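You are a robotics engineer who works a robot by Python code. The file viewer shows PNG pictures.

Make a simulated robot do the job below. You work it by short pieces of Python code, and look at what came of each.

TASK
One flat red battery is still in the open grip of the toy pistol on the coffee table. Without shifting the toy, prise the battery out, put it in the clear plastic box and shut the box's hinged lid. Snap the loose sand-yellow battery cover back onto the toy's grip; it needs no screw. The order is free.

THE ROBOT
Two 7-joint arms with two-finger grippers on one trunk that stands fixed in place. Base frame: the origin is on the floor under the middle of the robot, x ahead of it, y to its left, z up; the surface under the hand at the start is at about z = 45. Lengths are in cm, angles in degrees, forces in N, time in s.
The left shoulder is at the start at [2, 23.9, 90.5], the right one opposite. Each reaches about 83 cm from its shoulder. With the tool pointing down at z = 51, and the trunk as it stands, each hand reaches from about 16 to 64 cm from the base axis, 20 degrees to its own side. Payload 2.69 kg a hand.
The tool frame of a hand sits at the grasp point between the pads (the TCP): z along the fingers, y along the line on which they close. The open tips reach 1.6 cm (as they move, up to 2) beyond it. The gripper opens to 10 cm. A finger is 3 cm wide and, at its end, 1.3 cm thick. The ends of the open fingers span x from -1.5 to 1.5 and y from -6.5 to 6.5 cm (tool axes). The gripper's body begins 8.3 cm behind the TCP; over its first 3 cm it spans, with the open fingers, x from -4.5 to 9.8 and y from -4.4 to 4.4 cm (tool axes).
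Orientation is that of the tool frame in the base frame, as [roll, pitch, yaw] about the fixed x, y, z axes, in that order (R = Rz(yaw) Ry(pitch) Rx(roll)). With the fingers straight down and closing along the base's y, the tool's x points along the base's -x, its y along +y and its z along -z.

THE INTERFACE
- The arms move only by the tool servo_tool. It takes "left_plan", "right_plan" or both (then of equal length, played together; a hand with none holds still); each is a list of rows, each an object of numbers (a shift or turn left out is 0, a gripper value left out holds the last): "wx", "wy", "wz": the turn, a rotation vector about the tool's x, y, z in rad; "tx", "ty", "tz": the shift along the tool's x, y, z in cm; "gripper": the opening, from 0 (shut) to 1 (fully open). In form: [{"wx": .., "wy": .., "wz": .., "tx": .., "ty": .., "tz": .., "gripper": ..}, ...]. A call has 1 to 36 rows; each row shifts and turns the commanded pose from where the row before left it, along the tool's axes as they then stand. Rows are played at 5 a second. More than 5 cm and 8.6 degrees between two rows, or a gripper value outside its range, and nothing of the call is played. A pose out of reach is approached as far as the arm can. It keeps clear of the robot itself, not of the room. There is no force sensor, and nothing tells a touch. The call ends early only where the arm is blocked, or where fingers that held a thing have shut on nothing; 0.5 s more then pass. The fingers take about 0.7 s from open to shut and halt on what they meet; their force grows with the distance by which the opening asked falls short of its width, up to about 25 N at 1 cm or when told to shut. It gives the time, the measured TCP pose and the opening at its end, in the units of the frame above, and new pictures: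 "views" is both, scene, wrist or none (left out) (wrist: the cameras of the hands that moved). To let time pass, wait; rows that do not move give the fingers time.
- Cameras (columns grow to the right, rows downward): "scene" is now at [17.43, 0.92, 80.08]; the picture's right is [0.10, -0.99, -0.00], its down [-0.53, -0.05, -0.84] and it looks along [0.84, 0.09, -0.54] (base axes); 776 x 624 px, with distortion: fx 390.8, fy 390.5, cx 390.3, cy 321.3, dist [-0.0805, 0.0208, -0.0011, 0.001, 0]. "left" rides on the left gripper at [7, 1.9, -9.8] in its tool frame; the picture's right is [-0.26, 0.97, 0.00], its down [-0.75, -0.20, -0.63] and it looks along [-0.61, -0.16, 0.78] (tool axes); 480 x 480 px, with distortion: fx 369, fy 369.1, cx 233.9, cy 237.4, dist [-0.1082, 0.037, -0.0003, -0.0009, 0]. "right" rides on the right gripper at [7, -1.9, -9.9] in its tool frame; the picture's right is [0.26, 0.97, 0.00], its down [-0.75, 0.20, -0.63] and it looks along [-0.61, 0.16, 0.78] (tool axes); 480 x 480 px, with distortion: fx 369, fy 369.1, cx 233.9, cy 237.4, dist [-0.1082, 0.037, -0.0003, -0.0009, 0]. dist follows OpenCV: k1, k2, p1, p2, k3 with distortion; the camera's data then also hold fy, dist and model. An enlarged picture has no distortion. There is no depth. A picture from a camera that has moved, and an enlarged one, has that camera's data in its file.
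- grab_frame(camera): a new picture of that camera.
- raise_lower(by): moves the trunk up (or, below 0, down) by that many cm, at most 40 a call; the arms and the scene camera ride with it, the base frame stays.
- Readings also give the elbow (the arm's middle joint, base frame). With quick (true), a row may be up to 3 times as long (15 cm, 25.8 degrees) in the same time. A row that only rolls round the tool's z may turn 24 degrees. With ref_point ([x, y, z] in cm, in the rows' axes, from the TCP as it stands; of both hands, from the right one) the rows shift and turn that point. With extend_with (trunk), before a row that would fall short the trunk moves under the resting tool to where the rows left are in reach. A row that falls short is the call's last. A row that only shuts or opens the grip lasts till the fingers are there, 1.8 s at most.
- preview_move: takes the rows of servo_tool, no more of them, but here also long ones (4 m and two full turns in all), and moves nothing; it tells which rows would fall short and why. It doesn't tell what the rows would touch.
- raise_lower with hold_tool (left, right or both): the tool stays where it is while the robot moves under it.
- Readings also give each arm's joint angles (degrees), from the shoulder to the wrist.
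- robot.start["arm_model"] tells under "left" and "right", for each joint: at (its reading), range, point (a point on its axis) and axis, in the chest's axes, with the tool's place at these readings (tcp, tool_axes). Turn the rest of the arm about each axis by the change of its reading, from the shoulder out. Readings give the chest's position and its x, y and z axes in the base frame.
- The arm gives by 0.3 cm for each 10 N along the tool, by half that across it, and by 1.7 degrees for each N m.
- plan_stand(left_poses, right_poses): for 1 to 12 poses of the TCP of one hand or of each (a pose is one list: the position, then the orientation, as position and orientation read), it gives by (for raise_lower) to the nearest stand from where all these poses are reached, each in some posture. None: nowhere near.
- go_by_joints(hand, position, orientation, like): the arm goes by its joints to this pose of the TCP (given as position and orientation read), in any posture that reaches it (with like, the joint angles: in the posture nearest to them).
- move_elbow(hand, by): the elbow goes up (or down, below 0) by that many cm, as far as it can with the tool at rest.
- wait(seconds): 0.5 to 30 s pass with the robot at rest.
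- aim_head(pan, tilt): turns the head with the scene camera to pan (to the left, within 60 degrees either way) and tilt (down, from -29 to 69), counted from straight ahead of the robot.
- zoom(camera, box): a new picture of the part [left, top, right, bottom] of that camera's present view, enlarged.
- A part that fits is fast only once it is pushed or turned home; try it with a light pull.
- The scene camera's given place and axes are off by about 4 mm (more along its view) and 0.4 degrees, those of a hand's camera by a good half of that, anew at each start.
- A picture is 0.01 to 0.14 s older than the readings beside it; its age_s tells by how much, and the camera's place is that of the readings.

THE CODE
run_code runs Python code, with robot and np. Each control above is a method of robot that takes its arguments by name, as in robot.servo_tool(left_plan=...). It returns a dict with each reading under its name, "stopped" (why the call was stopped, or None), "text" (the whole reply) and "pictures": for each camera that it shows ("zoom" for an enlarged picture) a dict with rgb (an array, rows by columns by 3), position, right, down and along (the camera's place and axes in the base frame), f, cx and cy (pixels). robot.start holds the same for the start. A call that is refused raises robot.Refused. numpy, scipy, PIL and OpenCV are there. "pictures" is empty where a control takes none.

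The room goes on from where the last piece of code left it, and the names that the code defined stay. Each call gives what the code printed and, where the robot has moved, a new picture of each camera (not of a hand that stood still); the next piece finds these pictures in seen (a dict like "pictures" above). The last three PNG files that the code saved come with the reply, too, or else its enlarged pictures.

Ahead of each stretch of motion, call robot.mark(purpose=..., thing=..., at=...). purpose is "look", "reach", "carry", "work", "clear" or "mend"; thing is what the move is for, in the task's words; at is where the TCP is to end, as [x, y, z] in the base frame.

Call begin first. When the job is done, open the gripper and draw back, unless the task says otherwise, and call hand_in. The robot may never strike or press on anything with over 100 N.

Request:
begin()

```text
The code runs in /workdir/runs/start0.
time_s: 0.0
left_position: [46.83, 28.67, 75.75]
left_orientation: [-179.9, -0.1, -180.0]
left_width: 9.97
left_joint angles: [147.0, 4.8, -4.3, 101.4, -2.2, -44.4, -4.7]
left_elbow: [22.4, 26.88, 115.78]
right_position: [49.91, -8.51, 78.29]
right_orientation: [-179.9, -0.1, -179.9]
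right_width: 9.99
right_joint angles: [141.9, -8.8, 17.7, 85.1, -5.5, -55.4, 22.4]
right_elbow: [23.87, -17.99, 113.86]
trunk travel left (down, up): [-13.2, 55.8]
chest position: [1.71, 0.02, 90.52]
chest axes: [[0.9999, 0.0, -0.0173], [0.0, 1.0, 0.0], [0.0173, 0.0, 0.9999]]
head pan, tilt: [5.8, 31.5]
at 0 s; pictures: scene, right, left
```

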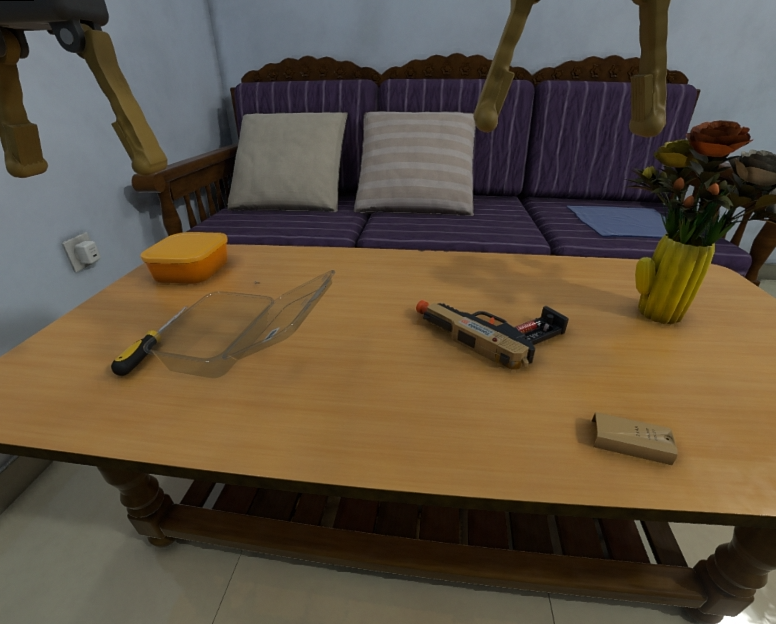

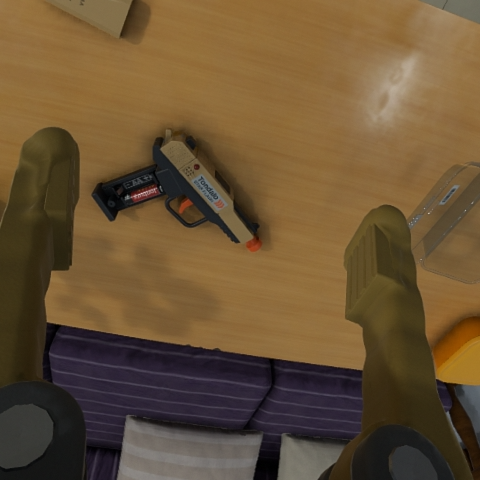

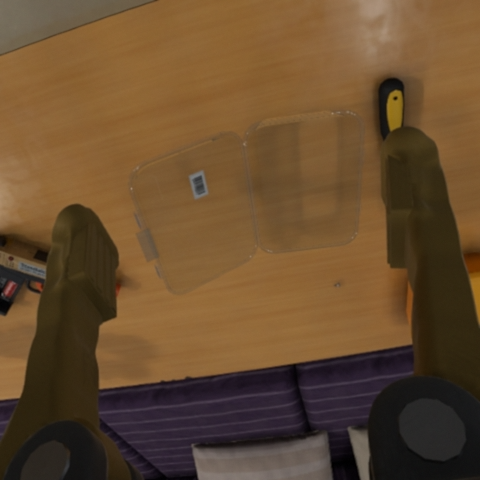

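```python
import json
print({k:(v if k not in('pictures',) else list(v.keys())) for k,v in robot.start.items() if k!='text'})
z1=robot.zoom(camera='scene', box=[400,260,590,400])
z2=robot.zoom(camera='right', box=[70,110,290,270])
z3=robot.zoom(camera='scene', box=[570,390,700,490])
for k,v in z1['pictures']['zoom'].items():
    print(k, v if k!='rgb' else v.shape)
print(z1['text'])
```

```text
{'stopped': None, 'time_s': 0.0, 'left_position': [46.83, 28.67, 75.75], 'left_orientation': [-179.9, -0.1, -180.0], 'left_width': 9.97, 'left_joint angles': [147.0, 4.8, -4.3, 101.4, -2.2, -44.4, -4.7], 'left_elbow': [22.4, 26.88, 115.78], 'right_position': [49.91, -8.51, 78.29], 'right_orientation': [-179.9, -0.1, -179.9], 'right_width': 9.99, 'right_joint angles': [141.9, -8.8, 17.7, 85.1, -5.5, -55.4, 22.4], 'right_elbow': [23.87, -17.99, 113.86], 'trunk travel left (down, up)': [-13.2, 55.8], 'chest position': [1.71, 0.02, 90.52], 'chest axes': [[0.9999, 0.0, -0.0173], [0.0, 1.0, 0.0], [0.0173, 0.0, 0.9999]], 'head pan, tilt': [5.8, 31.5], 'pictures': ['scene', 'right', 'left'], 'arm_model': {'left': {'at': [146.97, 4.82, -4.31, 101.37, -2.21, -44.42, -4.68], 'range': [[-66.0, 170.0], [-23.0, 147.0], [-147.0, 147.0], [2.0, 144.0], [-164.0, 164.0], [-115.0, 115.0], [-172.0, 172.0]], 'point': [[0.43, 16.98, 0.05], [0.43, 23.88, 0.05], [5.54, 24.69, 8.22], [19.96, 26.81, 25.7], [28.86, 27.64, 21.26], [43.45, 28.79, 7.29], [43.64, 28.78, 1.79]], 'axis': [[0.0, -1.0, 0.0], [-0.8477, 0.0, 0.5305], [-0.5286, -0.084, -0.8447], [-0.1082, 0.9936, -0.0312], [-0.7212, -0.0568, 0.6904], [0.0817, -0.9967, 0.0033], [-0.0336, 0.0005, 0.9994]], 'slides': [False, False, False, False, False, False, False], 'tcp': [44.14, 28.78, -13.2], 'tool_axes': [[-0.9994, -0.0001, -0.0336], [0.0, 1.0, -0.0005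], [0.0336, -0.0005, -0.9994]]}, 'right': {'at': [141.94, -8.85, 17.73, 85.09, -5.45, -55.42, 22.36], 'range': [[-66.0, 170.0], [-23.0, 147.0], [-147.0, 147.0], [2.0, 144.0], [-164.0, 164.0], [-115.0, 115.0], [-172.0, 172.0]], 'point': [[0.43, -16.98, 0.05], [0.43, -23.88, 0.05], [6.19, -22.4, 7.67], [21.8, -18.04, 23.65], [30.8, -14.68, 20.97], [46.58, -8.34, 10.01], [46.77, -8.35, 4.51]], 'axis': [[0.0, -1.0, 0.0], [0.7979, 0.0, -0.6028], [0.5956, 0.1538, 0.7884], [-0.3313, 0.9412, 0.0667], [0.78, 0.313, -0.5418], [0.3802, -0.9248, 0.0132], [0.0335, -0.0005, -0.9994]], 'slides': [False, False, False, False, False, False, False], 'tcp': [47.27, -8.35, -10.48], 'tool_axes': [[-0.9994, 0.0, -0.0335], [0.0, 1.0, -0.0005], [0.0335, -0.0005, -0.9994]]}}}
position [17.43  0.92 80.08]
right [ 0.1013 -0.9949 -0.0017]
down [-0.5344 -0.053  -0.8436]
along [ 0.8391  0.0864 -0.537 ]
f 1559.0
cx -38.7
cy 277.9
age_s 0.033
rgb (628, 776, 3)
3.99 times; it has an f, cx and cy of its own
at 0 s; pictures: 002_zoom.png, 003_zoom.png, 004_zoom.png
```

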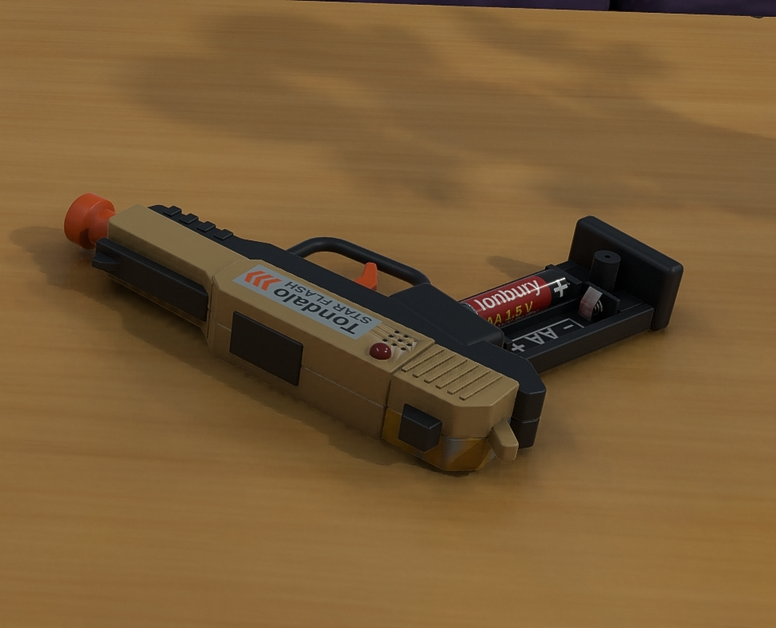

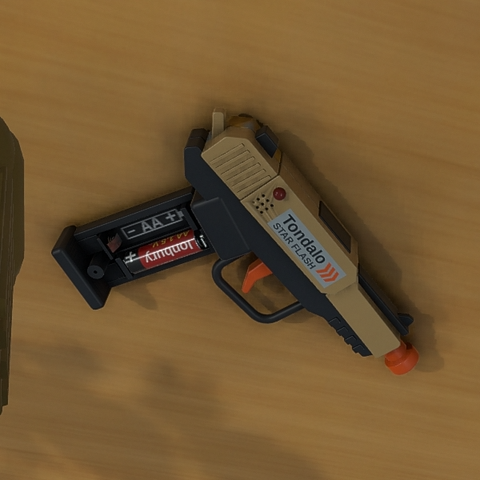

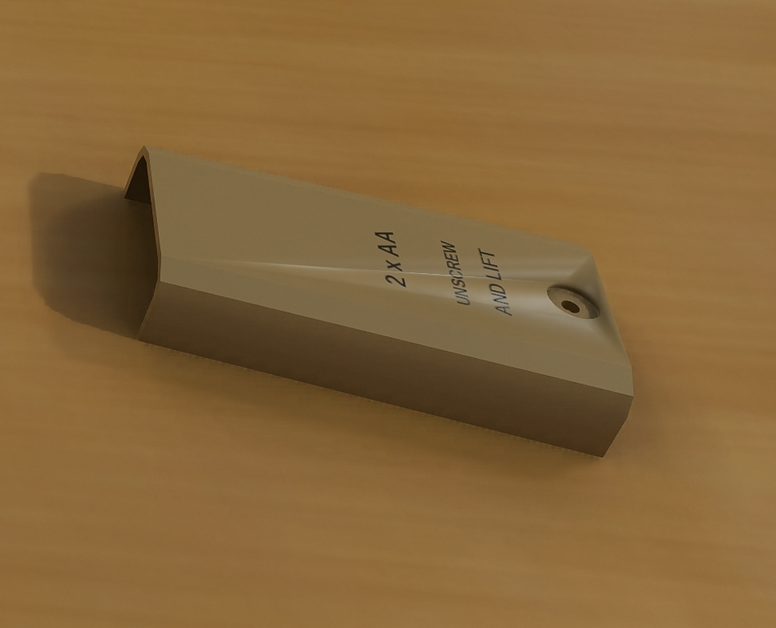

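```python
z4=robot.zoom(camera='scene', box=[500,290,580,355])
z5=robot.zoom(camera='right', box=[85,150,175,240])
z6=robot.zoom(camera='scene', box=[100,240,350,400])
```

```text
at 0 s; pictures: 005_zoom.png, 006_zoom.png, 007_zoom.png
```

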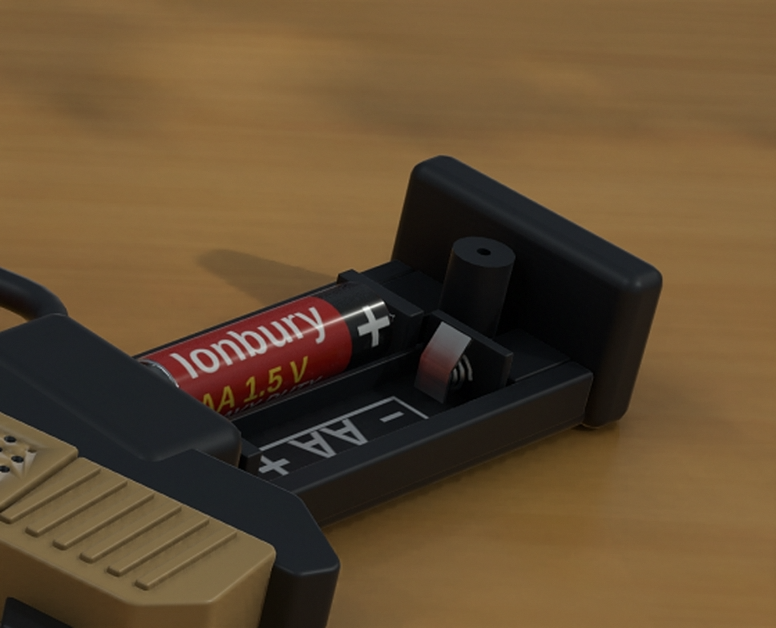

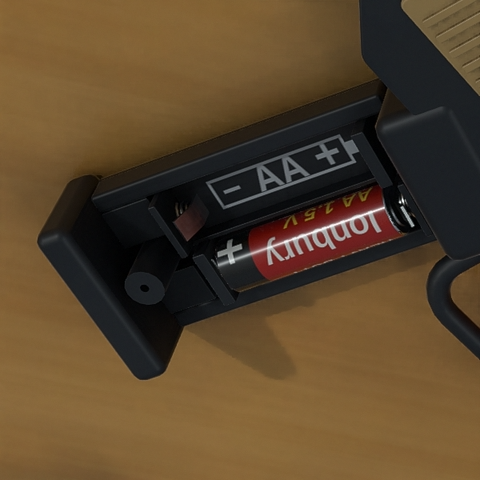

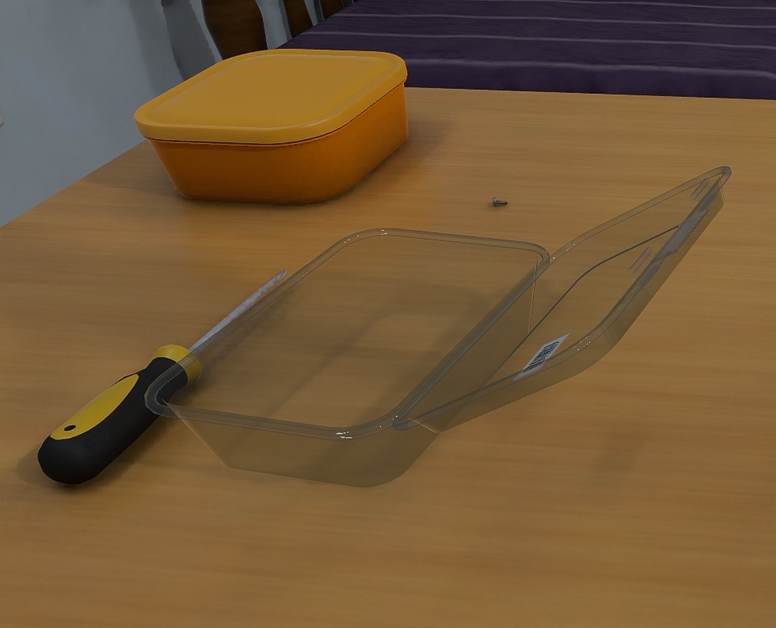

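```python
import cv2
from PIL import Image, ImageDraw
from scipy.spatial.transform import Rotation as Rot
np.set_printoptions(precision=2, suppress=True)
def P(z,k='zoom'): return z['pictures'][k]
def ray(p,u,v):
    if p.get('dist') is not None and np.any(np.array(p['dist'])!=0):
        K=np.array([[p['f'],0,p['cx']],[0,p.get('fy',p['f']),p['cy']],[0,0,1]])
        x,y=cv2.undistortPoints(np.array([[[u,v]]],float),K,np.array(p['dist'],float))[0,0]
    else:
        x,y=(u-p['cx'])/p['f'],(v-p['cy'])/p.get('fy',p['f'])
    d=np.array(p['right'])*x+np.array(p['down'])*y+np.array(p['along'])
    return np.array(p['position'],float), d/np.linalg.norm(d)
def onz(p,u,v,z):
    o,d=ray(p,u,v); return o+d*(z-o[2])/d[2]
def tri(*obs):
    A=np.zeros((3,3));b=np.zeros(3);rs=[]
    for p,u,v in obs:
        o,d=ray(p,u,v);M=np.eye(3)-np.outer(d,d);A+=M;b+=M@o;rs.append((o,M))
    x=np.linalg.solve(A,b)
    return x,[round(float(np.linalg.norm(M@(x-o))),2) for o,M in rs]
def proj(p,X):
    X=np.atleast_2d(np.array(X,float))-np.array(p['position'])
    c=np.stack([X@np.array(p['right']),X@np.array(p['down']),X@np.array(p['along'])],1)
    K=np.array([[p['f'],0,p['cx']],[0,p.get('fy',p['f']),p['cy']],[0,0,1]],float)
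    dist=np.array(p['dist'],float) if p.get('dist') is not None else np.zeros(5)
    return cv2.projectPoints(c,np.zeros(3),np.zeros(3),K,dist)[0][:,0]
print({k:v for k,v in robot.start['pictures']['right'].items() if k!='rgb'})
print({k:v for k,v in P(z5).items() if k!='rgb'})
print('post',tri((P(z4),484,251),(P(z5),145,288)))
print('plus',tri((P(z4),373,326),(P(z5),231,251)))
print('floor plus',tri((P(z4),272,464),(P(z5),328,155)))
print('floor minus',tri((P(z4),391,416),(P(z5),232,190)))
print('led',tri((P(z1),380,349),(P(z2),280,193)))
print('butt far',tri((P(z4),436,160),(P(z5),146,372)))
print('butt near',tri((P(z4),649,277),(P(z5),46,243)))
print('muzzle',tri((P(z1),88,220),(P(z2),402,360)))
z7=robot.zoom(camera='left', box=[110,70,410,320])
z8=robot.zoom(camera='right', box=[40,0,160,60])
z9=robot.zoom(camera='left', box=[0,220,100,320])
```

```text
{'position': array([ 43.09, -10.23,  88.29]), 'right': array([-0.26,  0.97, -0.  ]), 'down': array([0.75, 0.2 , 0.63]), 'along': array([ 0.61,  0.16, -0.78]), 'f': 369.0, 'cx': 233.9, 'cy': 237.4, 'fy': 369.1, 'dist': array([-0.11,  0.04, -0.  , -0.  ,  0.  ]), 'model': 'radial', 'age_s': 0.024}
{'position': array([ 43.09, -10.23,  88.29]), 'right': array([-0.26,  0.97, -0.  ]), 'down': array([0.75, 0.2 , 0.63]), 'along': array([ 0.61,  0.16, -0.78]), 'f': 1901.6, 'cx': 783.9, 'cy': 463.1, 'age_s': 0.024}
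post (array([ 74.35, -19.66,  46.45]), [0.25, 0.25])
plus (array([ 73.3 , -17.74,  45.45]), [0.26, 0.26])
floor plus (array([ 70.37, -15.67,  44.41]), [0.24, 0.24])
floor minus (array([ 72.14, -18.03,  44.35]), [0.23, 0.23])
led (array([65.29, -9.32, 47.42]), [0.18, 0.18])
butt far (array([ 76.88, -19.39,  46.79]), [0.21, 0.21])
butt near (array([ 73.49, -22.17,  46.6 ]), [0.24, 0.24])
muzzle (array([77.13,  1.67, 45.42]), [0.27, 0.27])
at 0 s; pictures: 008_zoom.png, 009_zoom.png, 010_zoom.png
```

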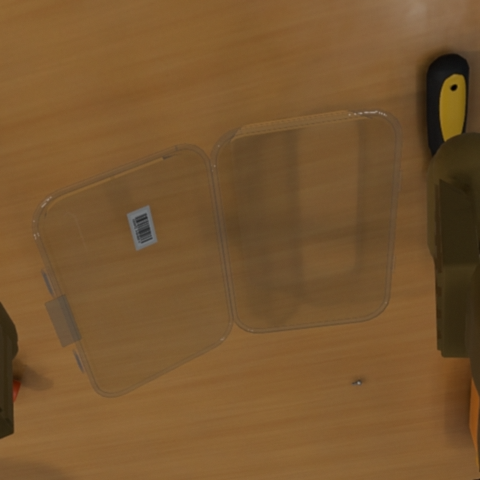

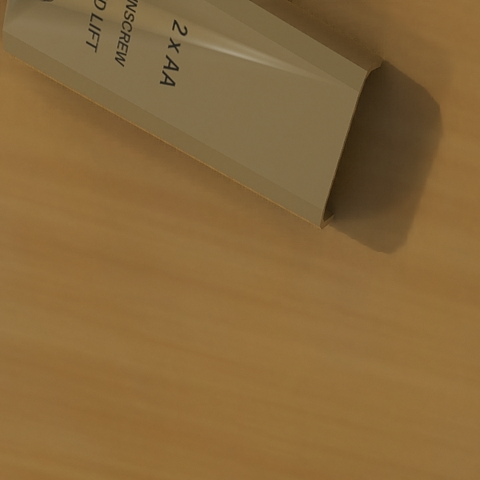

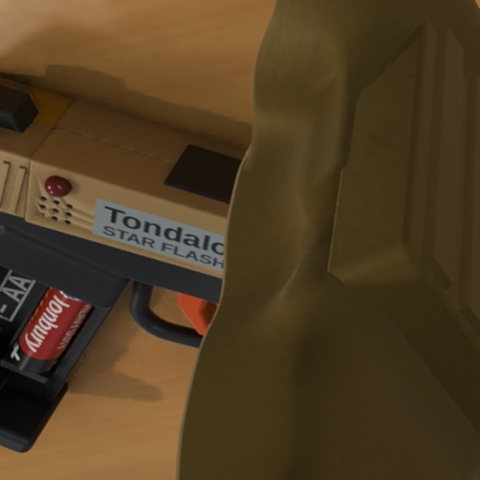

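```python
print('led',tri((P(z1),380,349),(P(z2),280,193),(P(z9),57,185)))
print('led LR',tri((P(z2),280,193),(P(z9),57,185)))
print('led SL',tri((P(z1),380,349),(P(z9),57,185)))
print('screw',tri((P(z6),499,203),(P(z7),358,382)))
print('driver hole',tri((P(z6),69,428),(P(z7),453,88)))
print('barcode',tri((P(z6),545,355),(P(z7),142,227)))
print('cover x',tri((P(z3),393,266),(P(z8),177,47)))
print('cover corner near bottom',tri((P(z3),139,339),(P(z8),383,61)))
print('cover corner far bottom',tri((P(z3),125,197),(P(z8),335,216)))
def ori(R): return list(Rot.from_matrix(R).as_euler('xyz',degrees=True))
def Rof(o): return Rot.from_euler('xyz',o,degrees=True).as_matrix()
R0=np.diag([-1.,1,-1])
def Rz(a): return Rot.from_euler('z',a,degrees=True).as_matrix()
def Ry(a): return Rot.from_euler('y',a,degrees=True).as_matrix()
def Rx(a): return Rot.from_euler('x',a,degrees=True).as_matrix()
for t in [0,10,20,25,30,35,40,45]:
    R=Ry(-t)@R0
    r=robot.plan_stand(right_poses=[[72,-16.5,46.5]+ori(R)])
    print(t,R[:,2],r['text'])
```

```text
led (array([64.94, -9.29, 47.62]), [0.12, 0.31, 0.25])
led LR (array([64.91, -9.19, 47.71]), [0.27, 0.27])
led SL (array([64.76, -9.34, 47.59]), [0.1, 0.1])
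screw (array([86.28, 35.86, 43.68]), [0.06, 0.06])
driver hole (array([55.96, 43.96, 46.75]), [0.06, 0.06])
barcode (array([58.91, 21.39, 50.33]), [0.15, 0.15])
cover x (array([ 49.98, -24.19,  45.81]), [0.18, 0.18])
cover corner near bottom (array([ 49.19, -19.4 ,  43.93]), [0.17, 0.17])
cover corner far bottom (array([ 53.27, -20.43,  43.92]), [0.2, 0.2])
0 [ 0.  0. -1.] by: None
10 [ 0.17  0.   -0.98] by: None
20 [ 0.34  0.   -0.94] by: None
25 [ 0.42  0.   -0.91] by: None
30 [ 0.5   0.   -0.87] by: None
35 [ 0.57  0.   -0.82] by: None
40 [ 0.64  0.   -0.77] by: None
45 [ 0.71  0.   -0.71] by: None
at 0 s; pictures: scene
```

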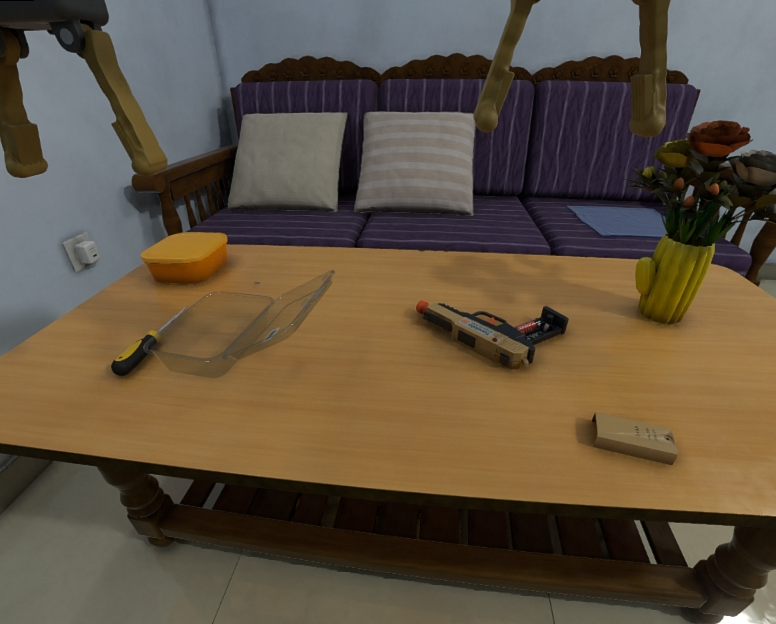

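```python
from scipy.optimize import least_squares
AM=robot.start['arm_model']
CH=np.array(robot.start['chest position']); CA=np.array(robot.start['chest axes'])
def fk(hand,q,ch=None,ca=None,pts=False):
    m=AM[hand]; ch=CH if ch is None else ch; ca=CA if ca is None else ca
    R=np.eye(3); t=np.zeros(3); ps=[]
    for i in range(7):
        a=np.array(m['axis'][i]);a/=np.linalg.norm(a);p=np.array(m['point'][i])
        ps.append(R@p+t)
        Ri=Rot.from_rotvec(a*np.radians(q[i]-m['at'][i])).as_matrix()
        t=R@(p-Ri@p)+t; R=R@Ri
    pos=R@np.array(m['tcp'])+t; Rt=R@np.array(m['tool_axes']).T
    C=ca.T
    if pts: return [ch+C@p for p in ps]
    return ch+C@pos, C@Rt
print(fk('right',AM['right']['at']))
for h in ['left','right']:
    pt=np.array(AM[h]['point']); print(np.linalg.norm(pt[3]-pt[1]),np.linalg.norm(pt[5]-pt[3]),np.linalg.norm(np.array(AM[h]['tcp'])-pt[5]))
for x in [58,60,62,64,66,68,70,72,74]:
    row=[]
    for t in [0,10,20,30,40,50,60]:
        R=Ry(-t)@R0
        r=robot.plan_stand(right_poses=[[x,-16.5,46.5]+ori(R)])
        row.append(r.get('by'))
    print(x,row)
print(ori(Ry(-30)@R0), r)
```

```text
(array([48.79, -8.33, 79.22]), array([[-1.  , -0.  ,  0.02],
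       [ 0.  ,  1.  , -0.  ],
       [-0.02, -0.  , -1.  ]]))
32.37172068333718 29.910342692787726 20.501617009397087
32.368850767365835 29.902976440481638 20.50161700939709
58 [-10.0, -10.0, -10.0, -10.0, -10.0, -10.0, -10.0]
60 [None, -10.0, -10.0, -10.0, -10.0, -10.0, -10.0]
62 [None, -10.0, -10.0, -10.0, -10.0, -10.0, -10.0]
64 [None, None, -10.0, -10.0, -10.0, -10.0, -10.0]
66 [None, None, None, -10.0, -10.0, -10.0, -10.0]
68 [None, None, None, -10.0, -10.0, -10.0, -10.0]
70 [None, None, None, None, -10.0, -10.0, -10.0]
72 [None, None, None, None, None, -10.0, -10.0]
74 [None, None, None, None, None, None, None]
[np.float64(180.0), np.float64(30.000000000000018), np.float64(180.0)] {'stopped': None, 'text': 'by: None', 'by': None, 'pictures': {}}
at 0 s; pictures: scene
```

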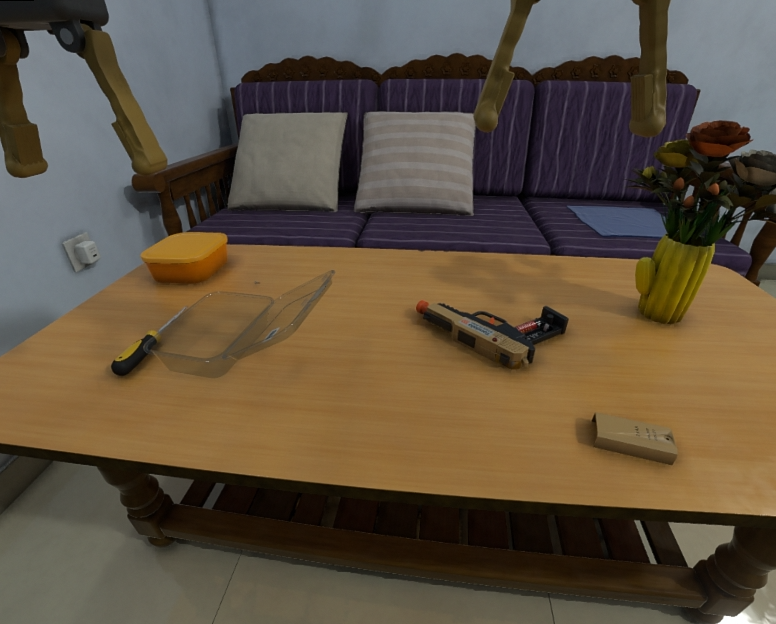

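```python
g=robot.grab_frame(camera='scene')
print(g['text'], [k for k in g])
S=g['pictures']['scene']
print({k:v for k,v in S.items() if k!='rgb'})
for h in ['left','right']:
    p=np.array(robot.start[h+'_position']);R=Rof(robot.start[h+'_orientation'])
    print(h,proj(S,[p+R@np.array([0,s*5.6,1.6]) for s in(1,-1)]))
    p2,R2=fk(h,AM[h]['at'])
    print(h,proj(S,[p2+R2@np.array([0,s*5.6,1.6]) for s in(1,-1)]))
def row_between(p0,R0_,p1,R1,g=None):
    t=R0_.T@(np.array(p1)-np.array(p0)); w=Rot.from_matrix(R0_.T@R1).as_rotvec()
    r=dict(wx=float(w[0]),wy=float(w[1]),wz=float(w[2]),tx=float(t[0]),ty=float(t[1]),tz=float(t[2]))
    if g is not None: r['gripper']=float(g)
    return r
p=np.array(robot.start['right_position']);R=Rof(robot.start['right_orientation'])
for t in [0,20,30,35,40,45]:
    r=robot.preview_move(right_plan=[row_between(p,R,[72,-16.5,46.5],Ry(-t)@R0)])
    print(t,r['text'])
za=robot.zoom(camera='scene', box=[460,0,690,150])
```

```text
taken ['stopped', 'text', 'taken', 'pictures']
{'position': array([17.43,  0.92, 80.08]), 'right': array([ 0.1 , -0.99, -0.  ]), 'down': array([-0.53, -0.05, -0.84]), 'along': array([ 0.84,  0.09, -0.54]), 'f': 390.8, 'cx': 390.3, 'cy': 321.3, 'fy': 390.5, 'dist': array([-0.08,  0.02, -0.  ,  0.  ,  0.  ]), 'model': 'radial', 'age_s': 0.033}
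left [[ 32.04 172.8 ]
 [150.29 171.21]]
left [[ 13.25 165.5 ]
 [136.07 163.71]]
right [[485.03 131.26]
 [636.46 136.42]]
right [[485.56 118.86]
 [644.52 124.34]]
0 right hand would fall short: row 1 (row 1: the arm is stretched; short by 16.4 cm and 0.0 degrees; no clear posture reaches the last pose from here; with extend_with the robot looks for a place from which the rows are in reach)
20 right hand would fall short: row 1 (row 1: the arm is stretched; short by 9.0 cm and 5.0 degrees; no clear posture reaches the last pose from here; with extend_with the robot looks for a place from which the rows are in reach)
30 right hand would fall short: row 1 (row 1: the arm is stretched; short by 5.1 cm and 4.0 degrees; the last pose is in reach with the trunk moved by -10.0 cm; with extend_with the robot looks for a place from which the rows are in reach)
35 right hand would fall short: row 1 (row 1: the arm is stretched; short by 3.6 cm and 3.0 degrees; the last pose is in reach with the trunk moved by -10.0 cm; with extend_with the robot looks for a place from which the rows are in reach)
40 right hand would fall short: row 1 (row 1: the arm is stretched; short by 2.3 cm and 2.0 degrees; the last pose is in reach with the trunk moved by -5.0 cm; with extend_with the robot looks for a place from which the rows are in reach)
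45 right hand would fall short: row 1 (row 1: the arm is stretched; short by 1.3 cm and 1.0 degrees; the last pose is in reach with the trunk moved by -5.0 cm; with extend_with the robot looks for a place from which the rows are in reach)
at 0 s; pictures: scene, 091_zoom.png
```

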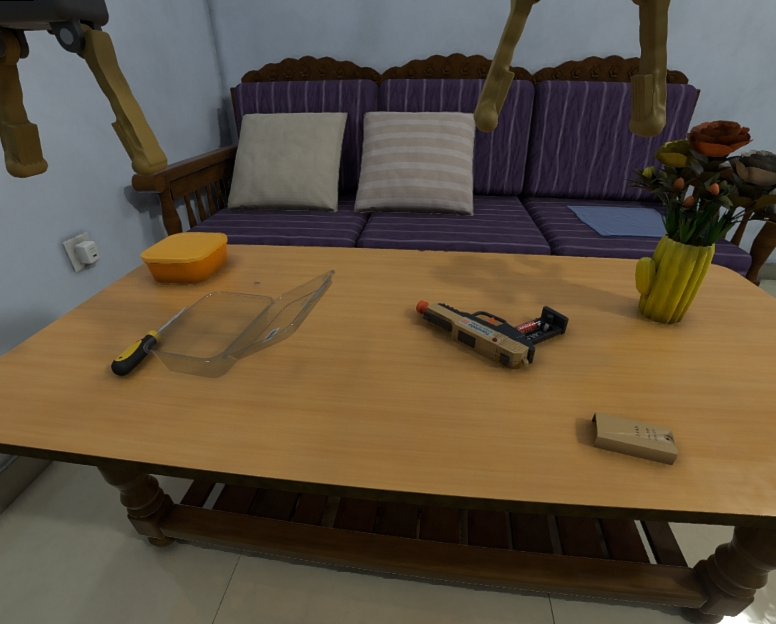

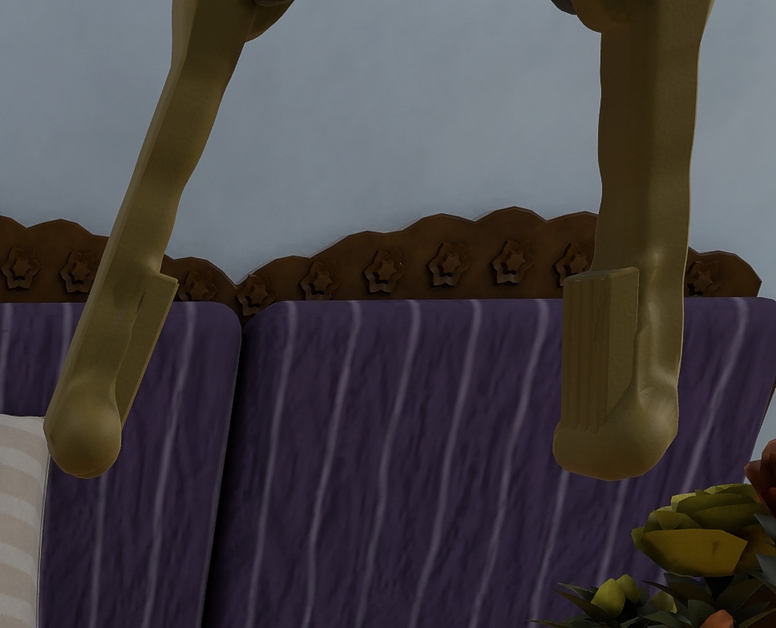

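```python
def show(p,name,box=None,scale=2,gamma=0.6,grid=None,marks=None,lines=None):
    im=p['rgb'].astype(float)/255
    im=(im**gamma*255).astype(np.uint8)
    H,W=im.shape[:2]
    if box is None: box=[0,0,W,H]
    l,t,r,b=box
    I=Image.fromarray(im[t:b,l:r]).resize((int((r-l)*scale),int((b-t)*scale)),Image.BICUBIC)
    d=ImageDraw.Draw(I)
    f=lambda u,v:((u-l+0.5)*scale,(v-t+0.5)*scale)
    if grid:
        for u in range((l//grid+1)*grid,r,grid):
            x,_=f(u,0); d.line([x,0,x,8],fill=(0,255,255)); d.text((x+2,8),str(u),fill=(0,255,255))
            for v in range((t//grid+1)*grid,b,grid):
                x,y=f(u,v); d.line([x-2,y,x+2,y],fill=(0,255,255)); d.line([x,y-2,x,y+2],fill=(0,255,255))
        for v in range((t//grid+1)*grid,b,grid):
            _,y=f(0,v); d.line([0,y,8,y],fill=(0,255,255)); d.text((10,y-5),str(v),fill=(0,255,255))
    if marks is not None:
        for u,v in proj(p,marks):
            x,y=f(u,v); d.ellipse([x-3,y-3,x+3,y+3],outline=(0,255,0))
    if lines is not None:
        for L in lines:
            col=(0,255,0)
            if isinstance(L,tuple): L,col=L
            uv=proj(p,L); d.line([f(u,v) for u,v in uv],fill=col,width=1)
    I.save(name+'.png')
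zr=robot.zoom(camera='right', box=[88,152,172,236])
zl=robot.zoom(camera='left', box=[0,245,80,325])
show(P(z4),'a',box=[80,120,700,560],scale=2,grid=50)
show(P(zr),'b',box=[0,40,480,400],scale=2.6,grid=50)
show(P(zl),'c',box=[0,100,260,440],scale=3,grid=50)
```

```text
at 0 s; pictures: a.png, b.png, c.png
```

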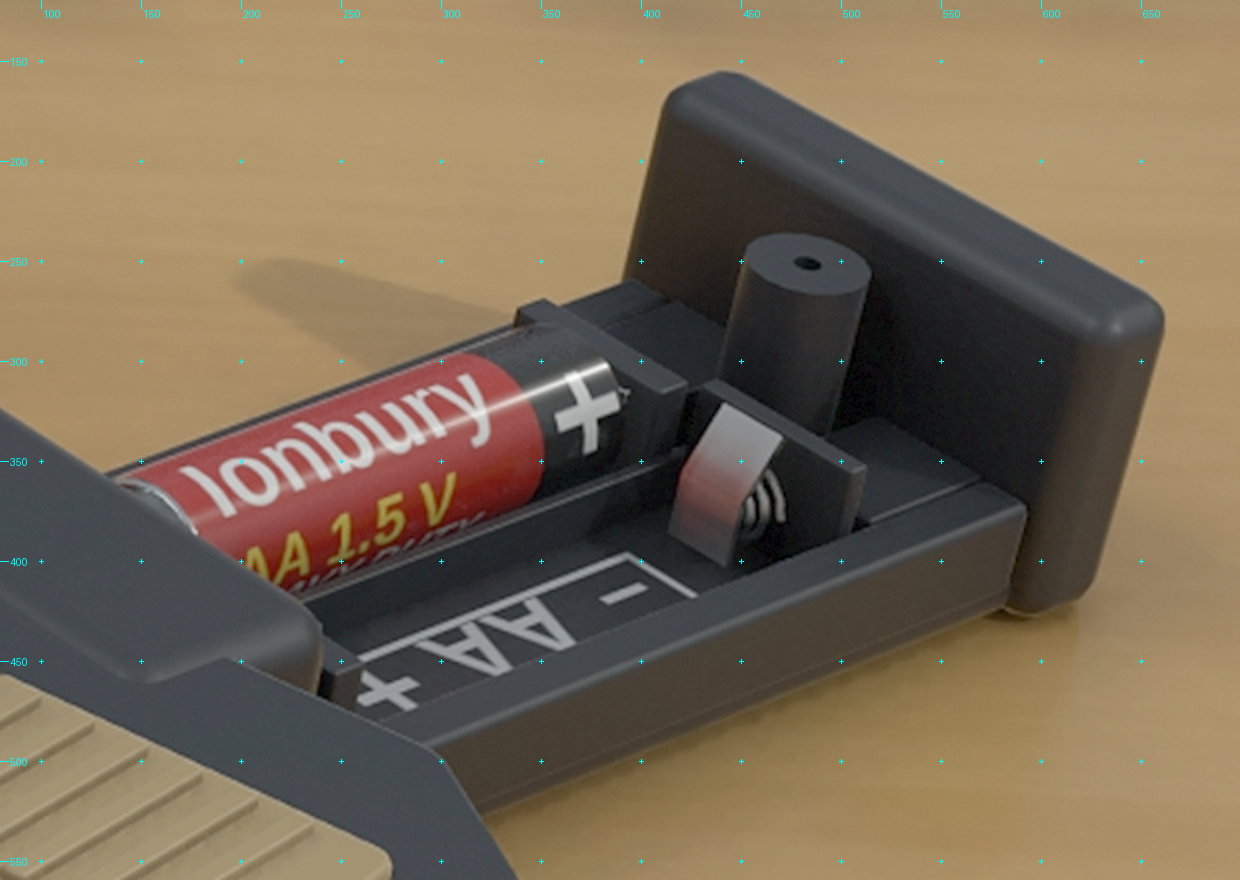

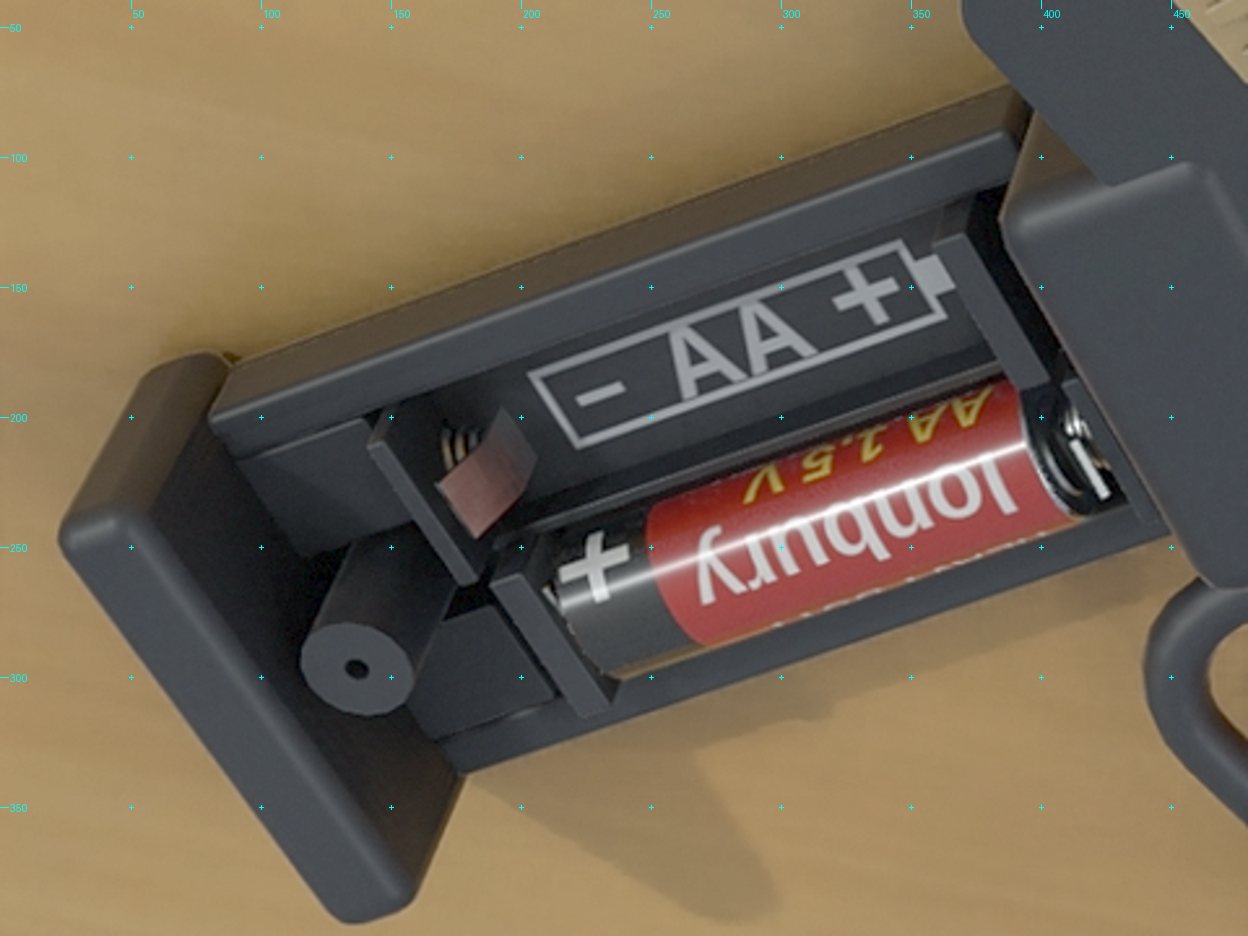

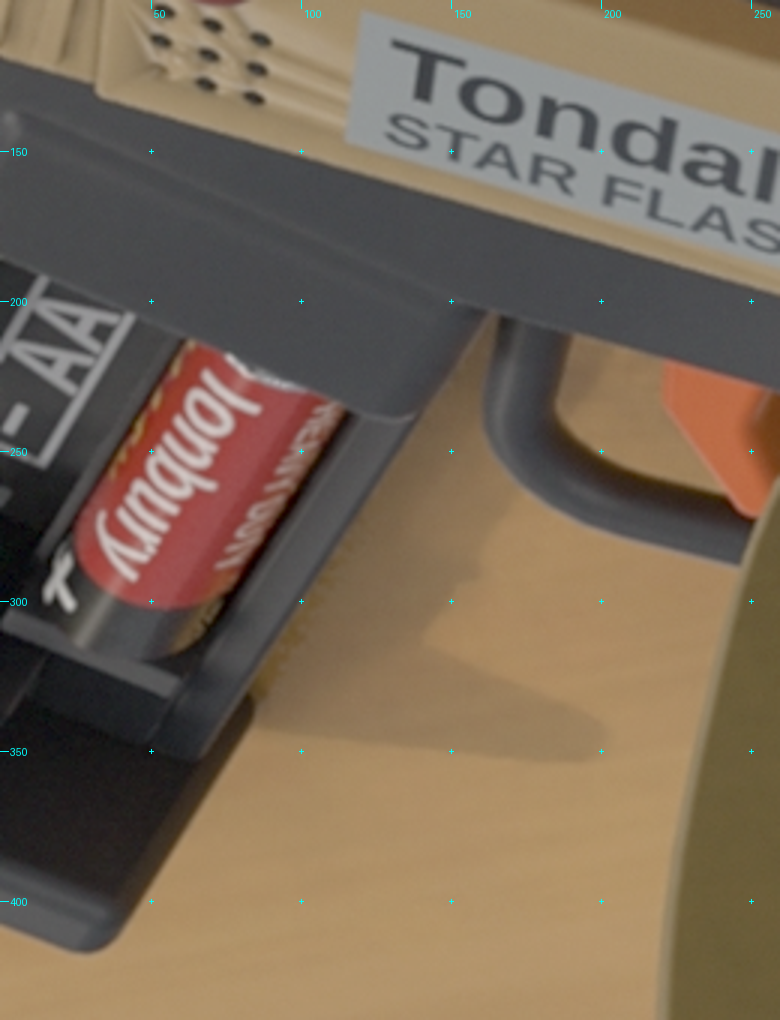

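```python
def px(p,l,t,s): return lambda x,y:(p,x/s+l-0.5,y/s+t-0.5)
A=px(P(z4),80,120,2);B=px(P(zr),0,40,2.6);C=px(P(zl),0,100,3)
obs={
'post':[A(807,263),B(357,669)],
'ew_in_near':[A(851,473),B(384,442)],
'ew_out_near':[A(864,467),B(369,447)],
'ew_in_far':[A(703,386),B(477,581)],
'ew_out_far':[A(716,380),B(459,586)],
'bw_in_near':[A(661,394),B(519,573)],
'bw_out_near':[A(688,382),B(494,581)],
'bw_in_far':[A(517,310),B(609,709),C(180,681)],
'bw_out_far':[A(544,299),B(585,717),C(170,697)],
'fminus':[A(625,593),B(601,394),C(15,420)],
'fplus':[A(388,691),B(866,294)],
'fcorner':[A(629,553),B(579,447),C(45,468)],
'nw_out':[A(1024,510),B(213,420)],
'nw_in':[A(982,481),B(240,458)],
'fw_out':[A(632,280),B(466,772),C(196,758)],
'e2_in':[A(362,662),B(933,243)],
'e2_out':[A(335,675),B(963,235)],
'bplus':[A(587,412),B(594,567),C(60,585)],
'led':[(P(z1),380,349),(P(z2),280,193),(P(z9),57,185)],
'screw':[(P(z6),499,203),(P(z7),358,382)],
'dh':[(P(z6),69,428),(P(z7),453,88)],
'barcode':[(P(z6),545,355),(P(z7),142,227)],
'cx':[(P(z3),393,266),(P(z8),177,47)],
'cnb':[(P(z3),139,339),(P(z8),383,61)],
'cfb':[(P(z3),125,197),(P(z8),335,216)],
}
for k,o in obs.items(): print(k,tri(*o))
zb=robot.zoom(camera='right', box=[390,150,480,290])
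zc=robot.zoom(camera='scene', box=[195,260,345,380])
zd=robot.zoom(camera='left', box=[115,120,295,300])
```

```text
post (array([ 74.38, -19.67,  46.42]), [0.23, 0.23])
ew_in_near (array([ 72.39, -19.75,  45.53]), [0.23, 0.23])
ew_out_near (array([ 72.47, -19.88,  45.55]), [0.22, 0.22])
ew_in_far (array([ 73.74, -18.82,  45.51]), [0.24, 0.24])
ew_out_far (array([ 73.85, -18.98,  45.5 ]), [0.22, 0.22])
bw_in_near (array([ 73.54, -18.43,  45.53]), [0.23, 0.23])
bw_out_near (array([ 73.62, -18.65,  45.62]), [0.24, 0.24])
bw_in_far (array([ 74.17, -17.34,  46.  ]), [0.18, 0.43, 0.26])
bw_out_far (array([ 74.32, -17.57,  46.02]), [0.19, 0.42, 0.25])
fminus (array([ 71.49, -17.9 ,  44.81]), [0.17, 0.4, 0.26])
fplus (array([ 70.33, -15.7 ,  44.42]), [0.23, 0.23])
fcorner (array([ 72.14, -18.07,  44.8 ]), [0.18, 0.4, 0.25])
nw_out (array([ 73.03, -21.5 ,  44.84]), [0.24, 0.24])
nw_in (array([ 73.34, -21.21,  44.92]), [0.24, 0.24])
fw_out (array([ 75.79, -18.77,  45.36]), [0.19, 0.42, 0.26])
e2_in (array([ 68.88, -15.  ,  45.66]), [0.21, 0.21])
e2_out (array([ 68.76, -14.76,  45.61]), [0.22, 0.22])
bplus (array([ 72.68, -17.63,  45.92]), [0.19, 0.4, 0.23])
led (array([64.94, -9.29, 47.62]), [0.12, 0.31, 0.25])
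screw (array([86.28, 35.86, 43.68]), [0.06, 0.06])
dh (array([55.96, 43.96, 46.75]), [0.06, 0.06])
barcode (array([58.91, 21.39, 50.33]), [0.15, 0.15])
cx (array([ 49.98, -24.19,  45.81]), [0.18, 0.18])
cnb (array([ 49.19, -19.4 ,  43.93]), [0.17, 0.17])
cfb (array([ 53.27, -20.43,  43.92]), [0.2, 0.2])
at 0 s; pictures: 095_zoom.png, 096_zoom.png, 097_zoom.png
```

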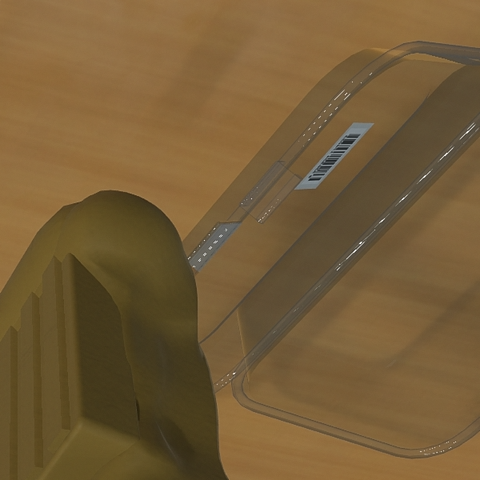

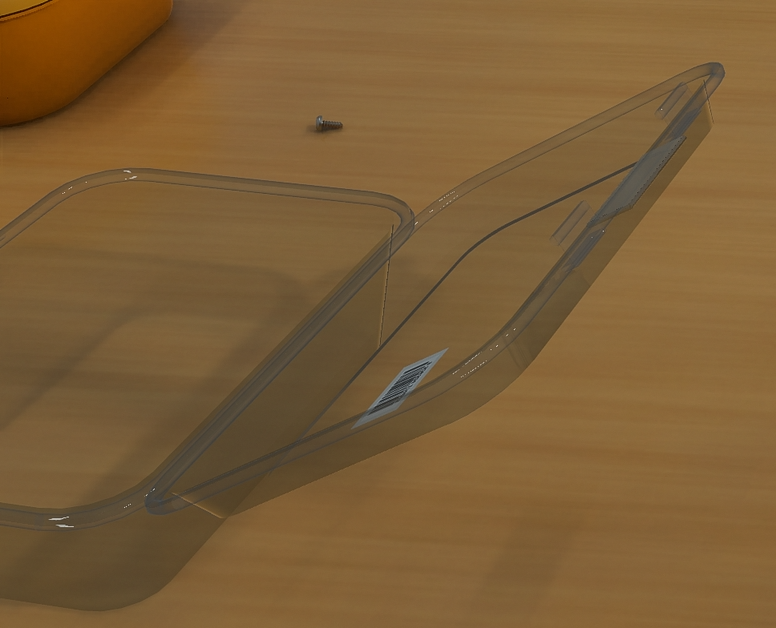

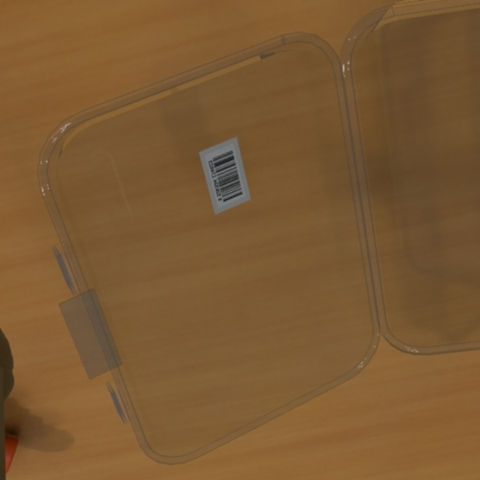

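```python
for z,c in [(z1,'scene'),(z2,'right'),(z3,'scene'),(z4,'scene'),(z5,'right'),(z6,'scene'),(z7,'left'),(z8,'right'),(z9,'left'),(za,'scene'),(zb,'right'),(zc,'scene'),(zd,'left'),(zr,'right'),(zl,'left')]:
    P(z)['cam']=c
def Z(cam,box):
    p=P(robot.zoom(camera=cam,box=[int(b) for b in box])); p['cam']=cam; return p
obs['barcode']=[(P(zc),400,388),(P(zd),225,176),(P(zb),335,156)]
COR={c:np.zeros(6) for c in ['scene','left','right']}
def cor(p,c=None):
    c=COR[p['cam']] if c is None else c
    M=np.stack([p['right'],p['down'],p['along']],1)
    M2=M@Rot.from_rotvec(np.radians(c[3:])).as_matrix()
    q=dict(p); q['position']=np.array(p['position'])+M@c[:3]; q['right'],q['down'],q['along']=M2.T
    return q
PRI={'scene':np.array([.3,.3,.5,.3,.3,.3]),'left':np.array([.17,.17,.28,.17,.17,.17]),'right':np.array([.17,.17,.28,.17,.17,.17])}
def bundle(obs,sig=0.025,verbose=True):
    keys=list(obs); cams=list(COR)
    X0=np.array([tri(*obs[k])[0] for k in keys])
    # normalised image coords
    O=[]
    for i,k in enumerate(keys):
        for p,u,v in obs[k]:
            o,d=ray(p,u,v); M=np.stack([p['right'],p['down'],p['along']],1); dc=np.linalg.solve(M,d)
            O.append((i,cams.index(p['cam']),o,M,dc[:2]/dc[2]))
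    I=np.array([o[0] for o in O]);Ci=np.array([o[1] for o in O]);Po=np.array([o[2] for o in O]);Ms=np.array([o[3] for o in O]);XY=np.array([o[4] for o in O])
    def res(x):
        c=x[:18].reshape(3,6);X=x[18:].reshape(-1,3)
        Rc=Rot.from_rotvec(np.radians(c[:,3:])).as_matrix()
        Y=np.einsum('nji,nj->ni',Ms,X[I]-Po)-c[Ci,:3]
        Y=np.einsum('nji,nj->ni',Rc[Ci],Y)
        r=(Y[:,:2]-XY*Y[:,2:])/sig
        return np.concatenate([r.ravel()]+[c[j]/PRI[cams[j]] for j in range(3)])
    s=least_squares(res,np.concatenate([np.zeros(18),X0.ravel()]),loss='soft_l1',f_scale=2.0)
    cov=np.linalg.inv(s.jac.T@s.jac); sd=np.sqrt(np.diag(cov))
    for j,c in enumerate(cams): COR[c]=s.x[6*j:6*j+6]; print(c,COR[c],sd[6*j:6*j+6])
    X=dict(zip(keys,s.x[18:].reshape(-1,3))); r=res(s.x)[:2*len(O)].reshape(-1,2)*sig
    if verbose:
        for i,k in enumerate(keys): print(k,X[k],sd[18+3*i:21+3*i],np.linalg.norm(r[I==i],axis=1))
    return X
X=bundle(obs)
```

```text
scene [ 0.04  0.03  0.1   0.21 -0.18 -0.06] [0.15 0.2  0.22 0.19 0.13 0.13]
left [ 0.01  0.08 -0.03 -0.15  0.08 -0.06] [0.16 0.14 0.2  0.15 0.14 0.12]
right [ 0.03 -0.07  0.    0.26 -0.06  0.11] [0.16 0.14 0.19 0.18 0.14 0.12]
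post [ 73.64 -19.37  47.03] [0.33 0.26 0.36] [0.01 0.01]
ew_in_near [ 71.68 -19.46  46.15] [0.31 0.26 0.36] [0. 0.]
ew_out_near [ 71.76 -19.58  46.17] [0.31 0.26 0.36] [0.01 0.01]
ew_in_far [ 73.01 -18.54  46.12] [0.33 0.25 0.36] [0. 0.]
ew_out_far [ 73.12 -18.69  46.12] [0.33 0.25 0.36] [0.01 0.01]
bw_in_near [ 72.82 -18.16  46.14] [0.32 0.25 0.36] [0.01 0.01]
bw_out_near [ 72.9  -18.37  46.23] [0.32 0.25 0.36] [0. 0.]
bw_in_far [ 74.09 -17.22  46.17] [0.33 0.24 0.36] [0.03 0.03 0.02]
bw_out_far [ 74.24 -17.45  46.2 ] [0.33 0.25 0.36] [0.02 0.02 0.01]
fminus [ 71.41 -17.77  45.  ] [0.31 0.25 0.36] [0.   0.   0.01]
fplus [ 69.7  -15.48  45.01] [0.29 0.23 0.35] [0. 0.]
fcorner [ 72.06 -17.94  44.99] [0.32 0.25 0.36] [0.01 0.01 0.01]
nw_out [ 72.29 -21.16  45.5 ] [0.32 0.27 0.37] [0.01 0.01]
nw_in [ 72.59 -20.88  45.58] [0.33 0.27 0.37] [0. 0.]
fw_out [ 75.71 -18.63  45.53] [0.34 0.26 0.37] [0.03 0.01 0.02]
e2_in [ 68.29 -14.8   46.22] [0.28 0.22 0.34] [0.01 0.01]
e2_out [ 68.17 -14.56  46.16] [0.28 0.22 0.34] [0. 0.]
bplus [ 72.59 -17.5   46.1 ] [0.32 0.24 0.36] [0.04 0.   0.04]
led [64.9  -9.22 47.75] [0.25 0.19 0.32] [0.07 0.03 0.03]
screw [86.19 35.94 44.03] [0.4  0.26 0.38] [0.01 0.01]
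dh [56.02 44.   46.9 ] [0.21 0.27 0.31] [0. 0.]
barcode [58.96 21.53 50.52] [0.21 0.16 0.27] [0.02 0.02 0.  ]
cx [ 49.68 -23.85  46.37] [0.19 0.26 0.31] [0. 0.]
cnb [ 48.9  -19.14  44.5 ] [0.19 0.23 0.32] [0. 0.]
cfb [ 52.92 -20.16  44.5 ] [0.2  0.24 0.32] [0.01 0.01]
at 0 s; pictures: none, as the robot has not moved
```

```python
s0_toyA=Z('scene',[405,275,535,380]); s0_toyB=Z('scene',[460,280,590,385])
r0_toyA=Z('right',[145,120,235,210]); r0_toyB=Z('right',[180,170,270,260])
r0_cov=Z('right',[45,0,135,90])
l0_box=Z('left',[225,95,395,265]); s0_box=Z('scene',[135,275,285,390])
r0_f1=Z('right',[0,110,170,280]); r0_f2=Z('right',[320,190,470,340])
robot.mark(purpose='reach',thing='battery',at=[49.9,-8.5,65.1])
st=robot.raise_lower(by=-13.2)
print(st['text'])
```

```text
time_s: 2.3
left_position: [46.77, 28.69, 62.63]
left_orientation: [-179.9, -0.1, -180.0]
left_width: 9.97
left_joint angles: [146.6, 4.8, -4.2, 100.8, -2.1, -44.7, -4.7]
left_elbow: [22.34, 26.81, 102.55]
right_position: [49.96, -8.44, 65.09]
right_orientation: [-179.9, -0.1, -179.9]
right_width: 9.99
right_joint angles: [141.7, -8.8, 17.6, 84.6, -5.4, -55.7, 22.2]
right_elbow: [23.83, -17.9, 100.44]
trunk travel left (down, up): [0.0, 69.0]
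chest position: [1.35, -0.02, 77.43]
chest axes: [[0.9998, 0.0, -0.0174], [0.0, 1.0, 0.0], [0.0174, 0.0, 0.9998]]
head pan, tilt: [5.8, 31.5]
at 2 s; pictures: scene, right, left, 104_zoom.png, 105_zoom.png, 106_zoom.png
```

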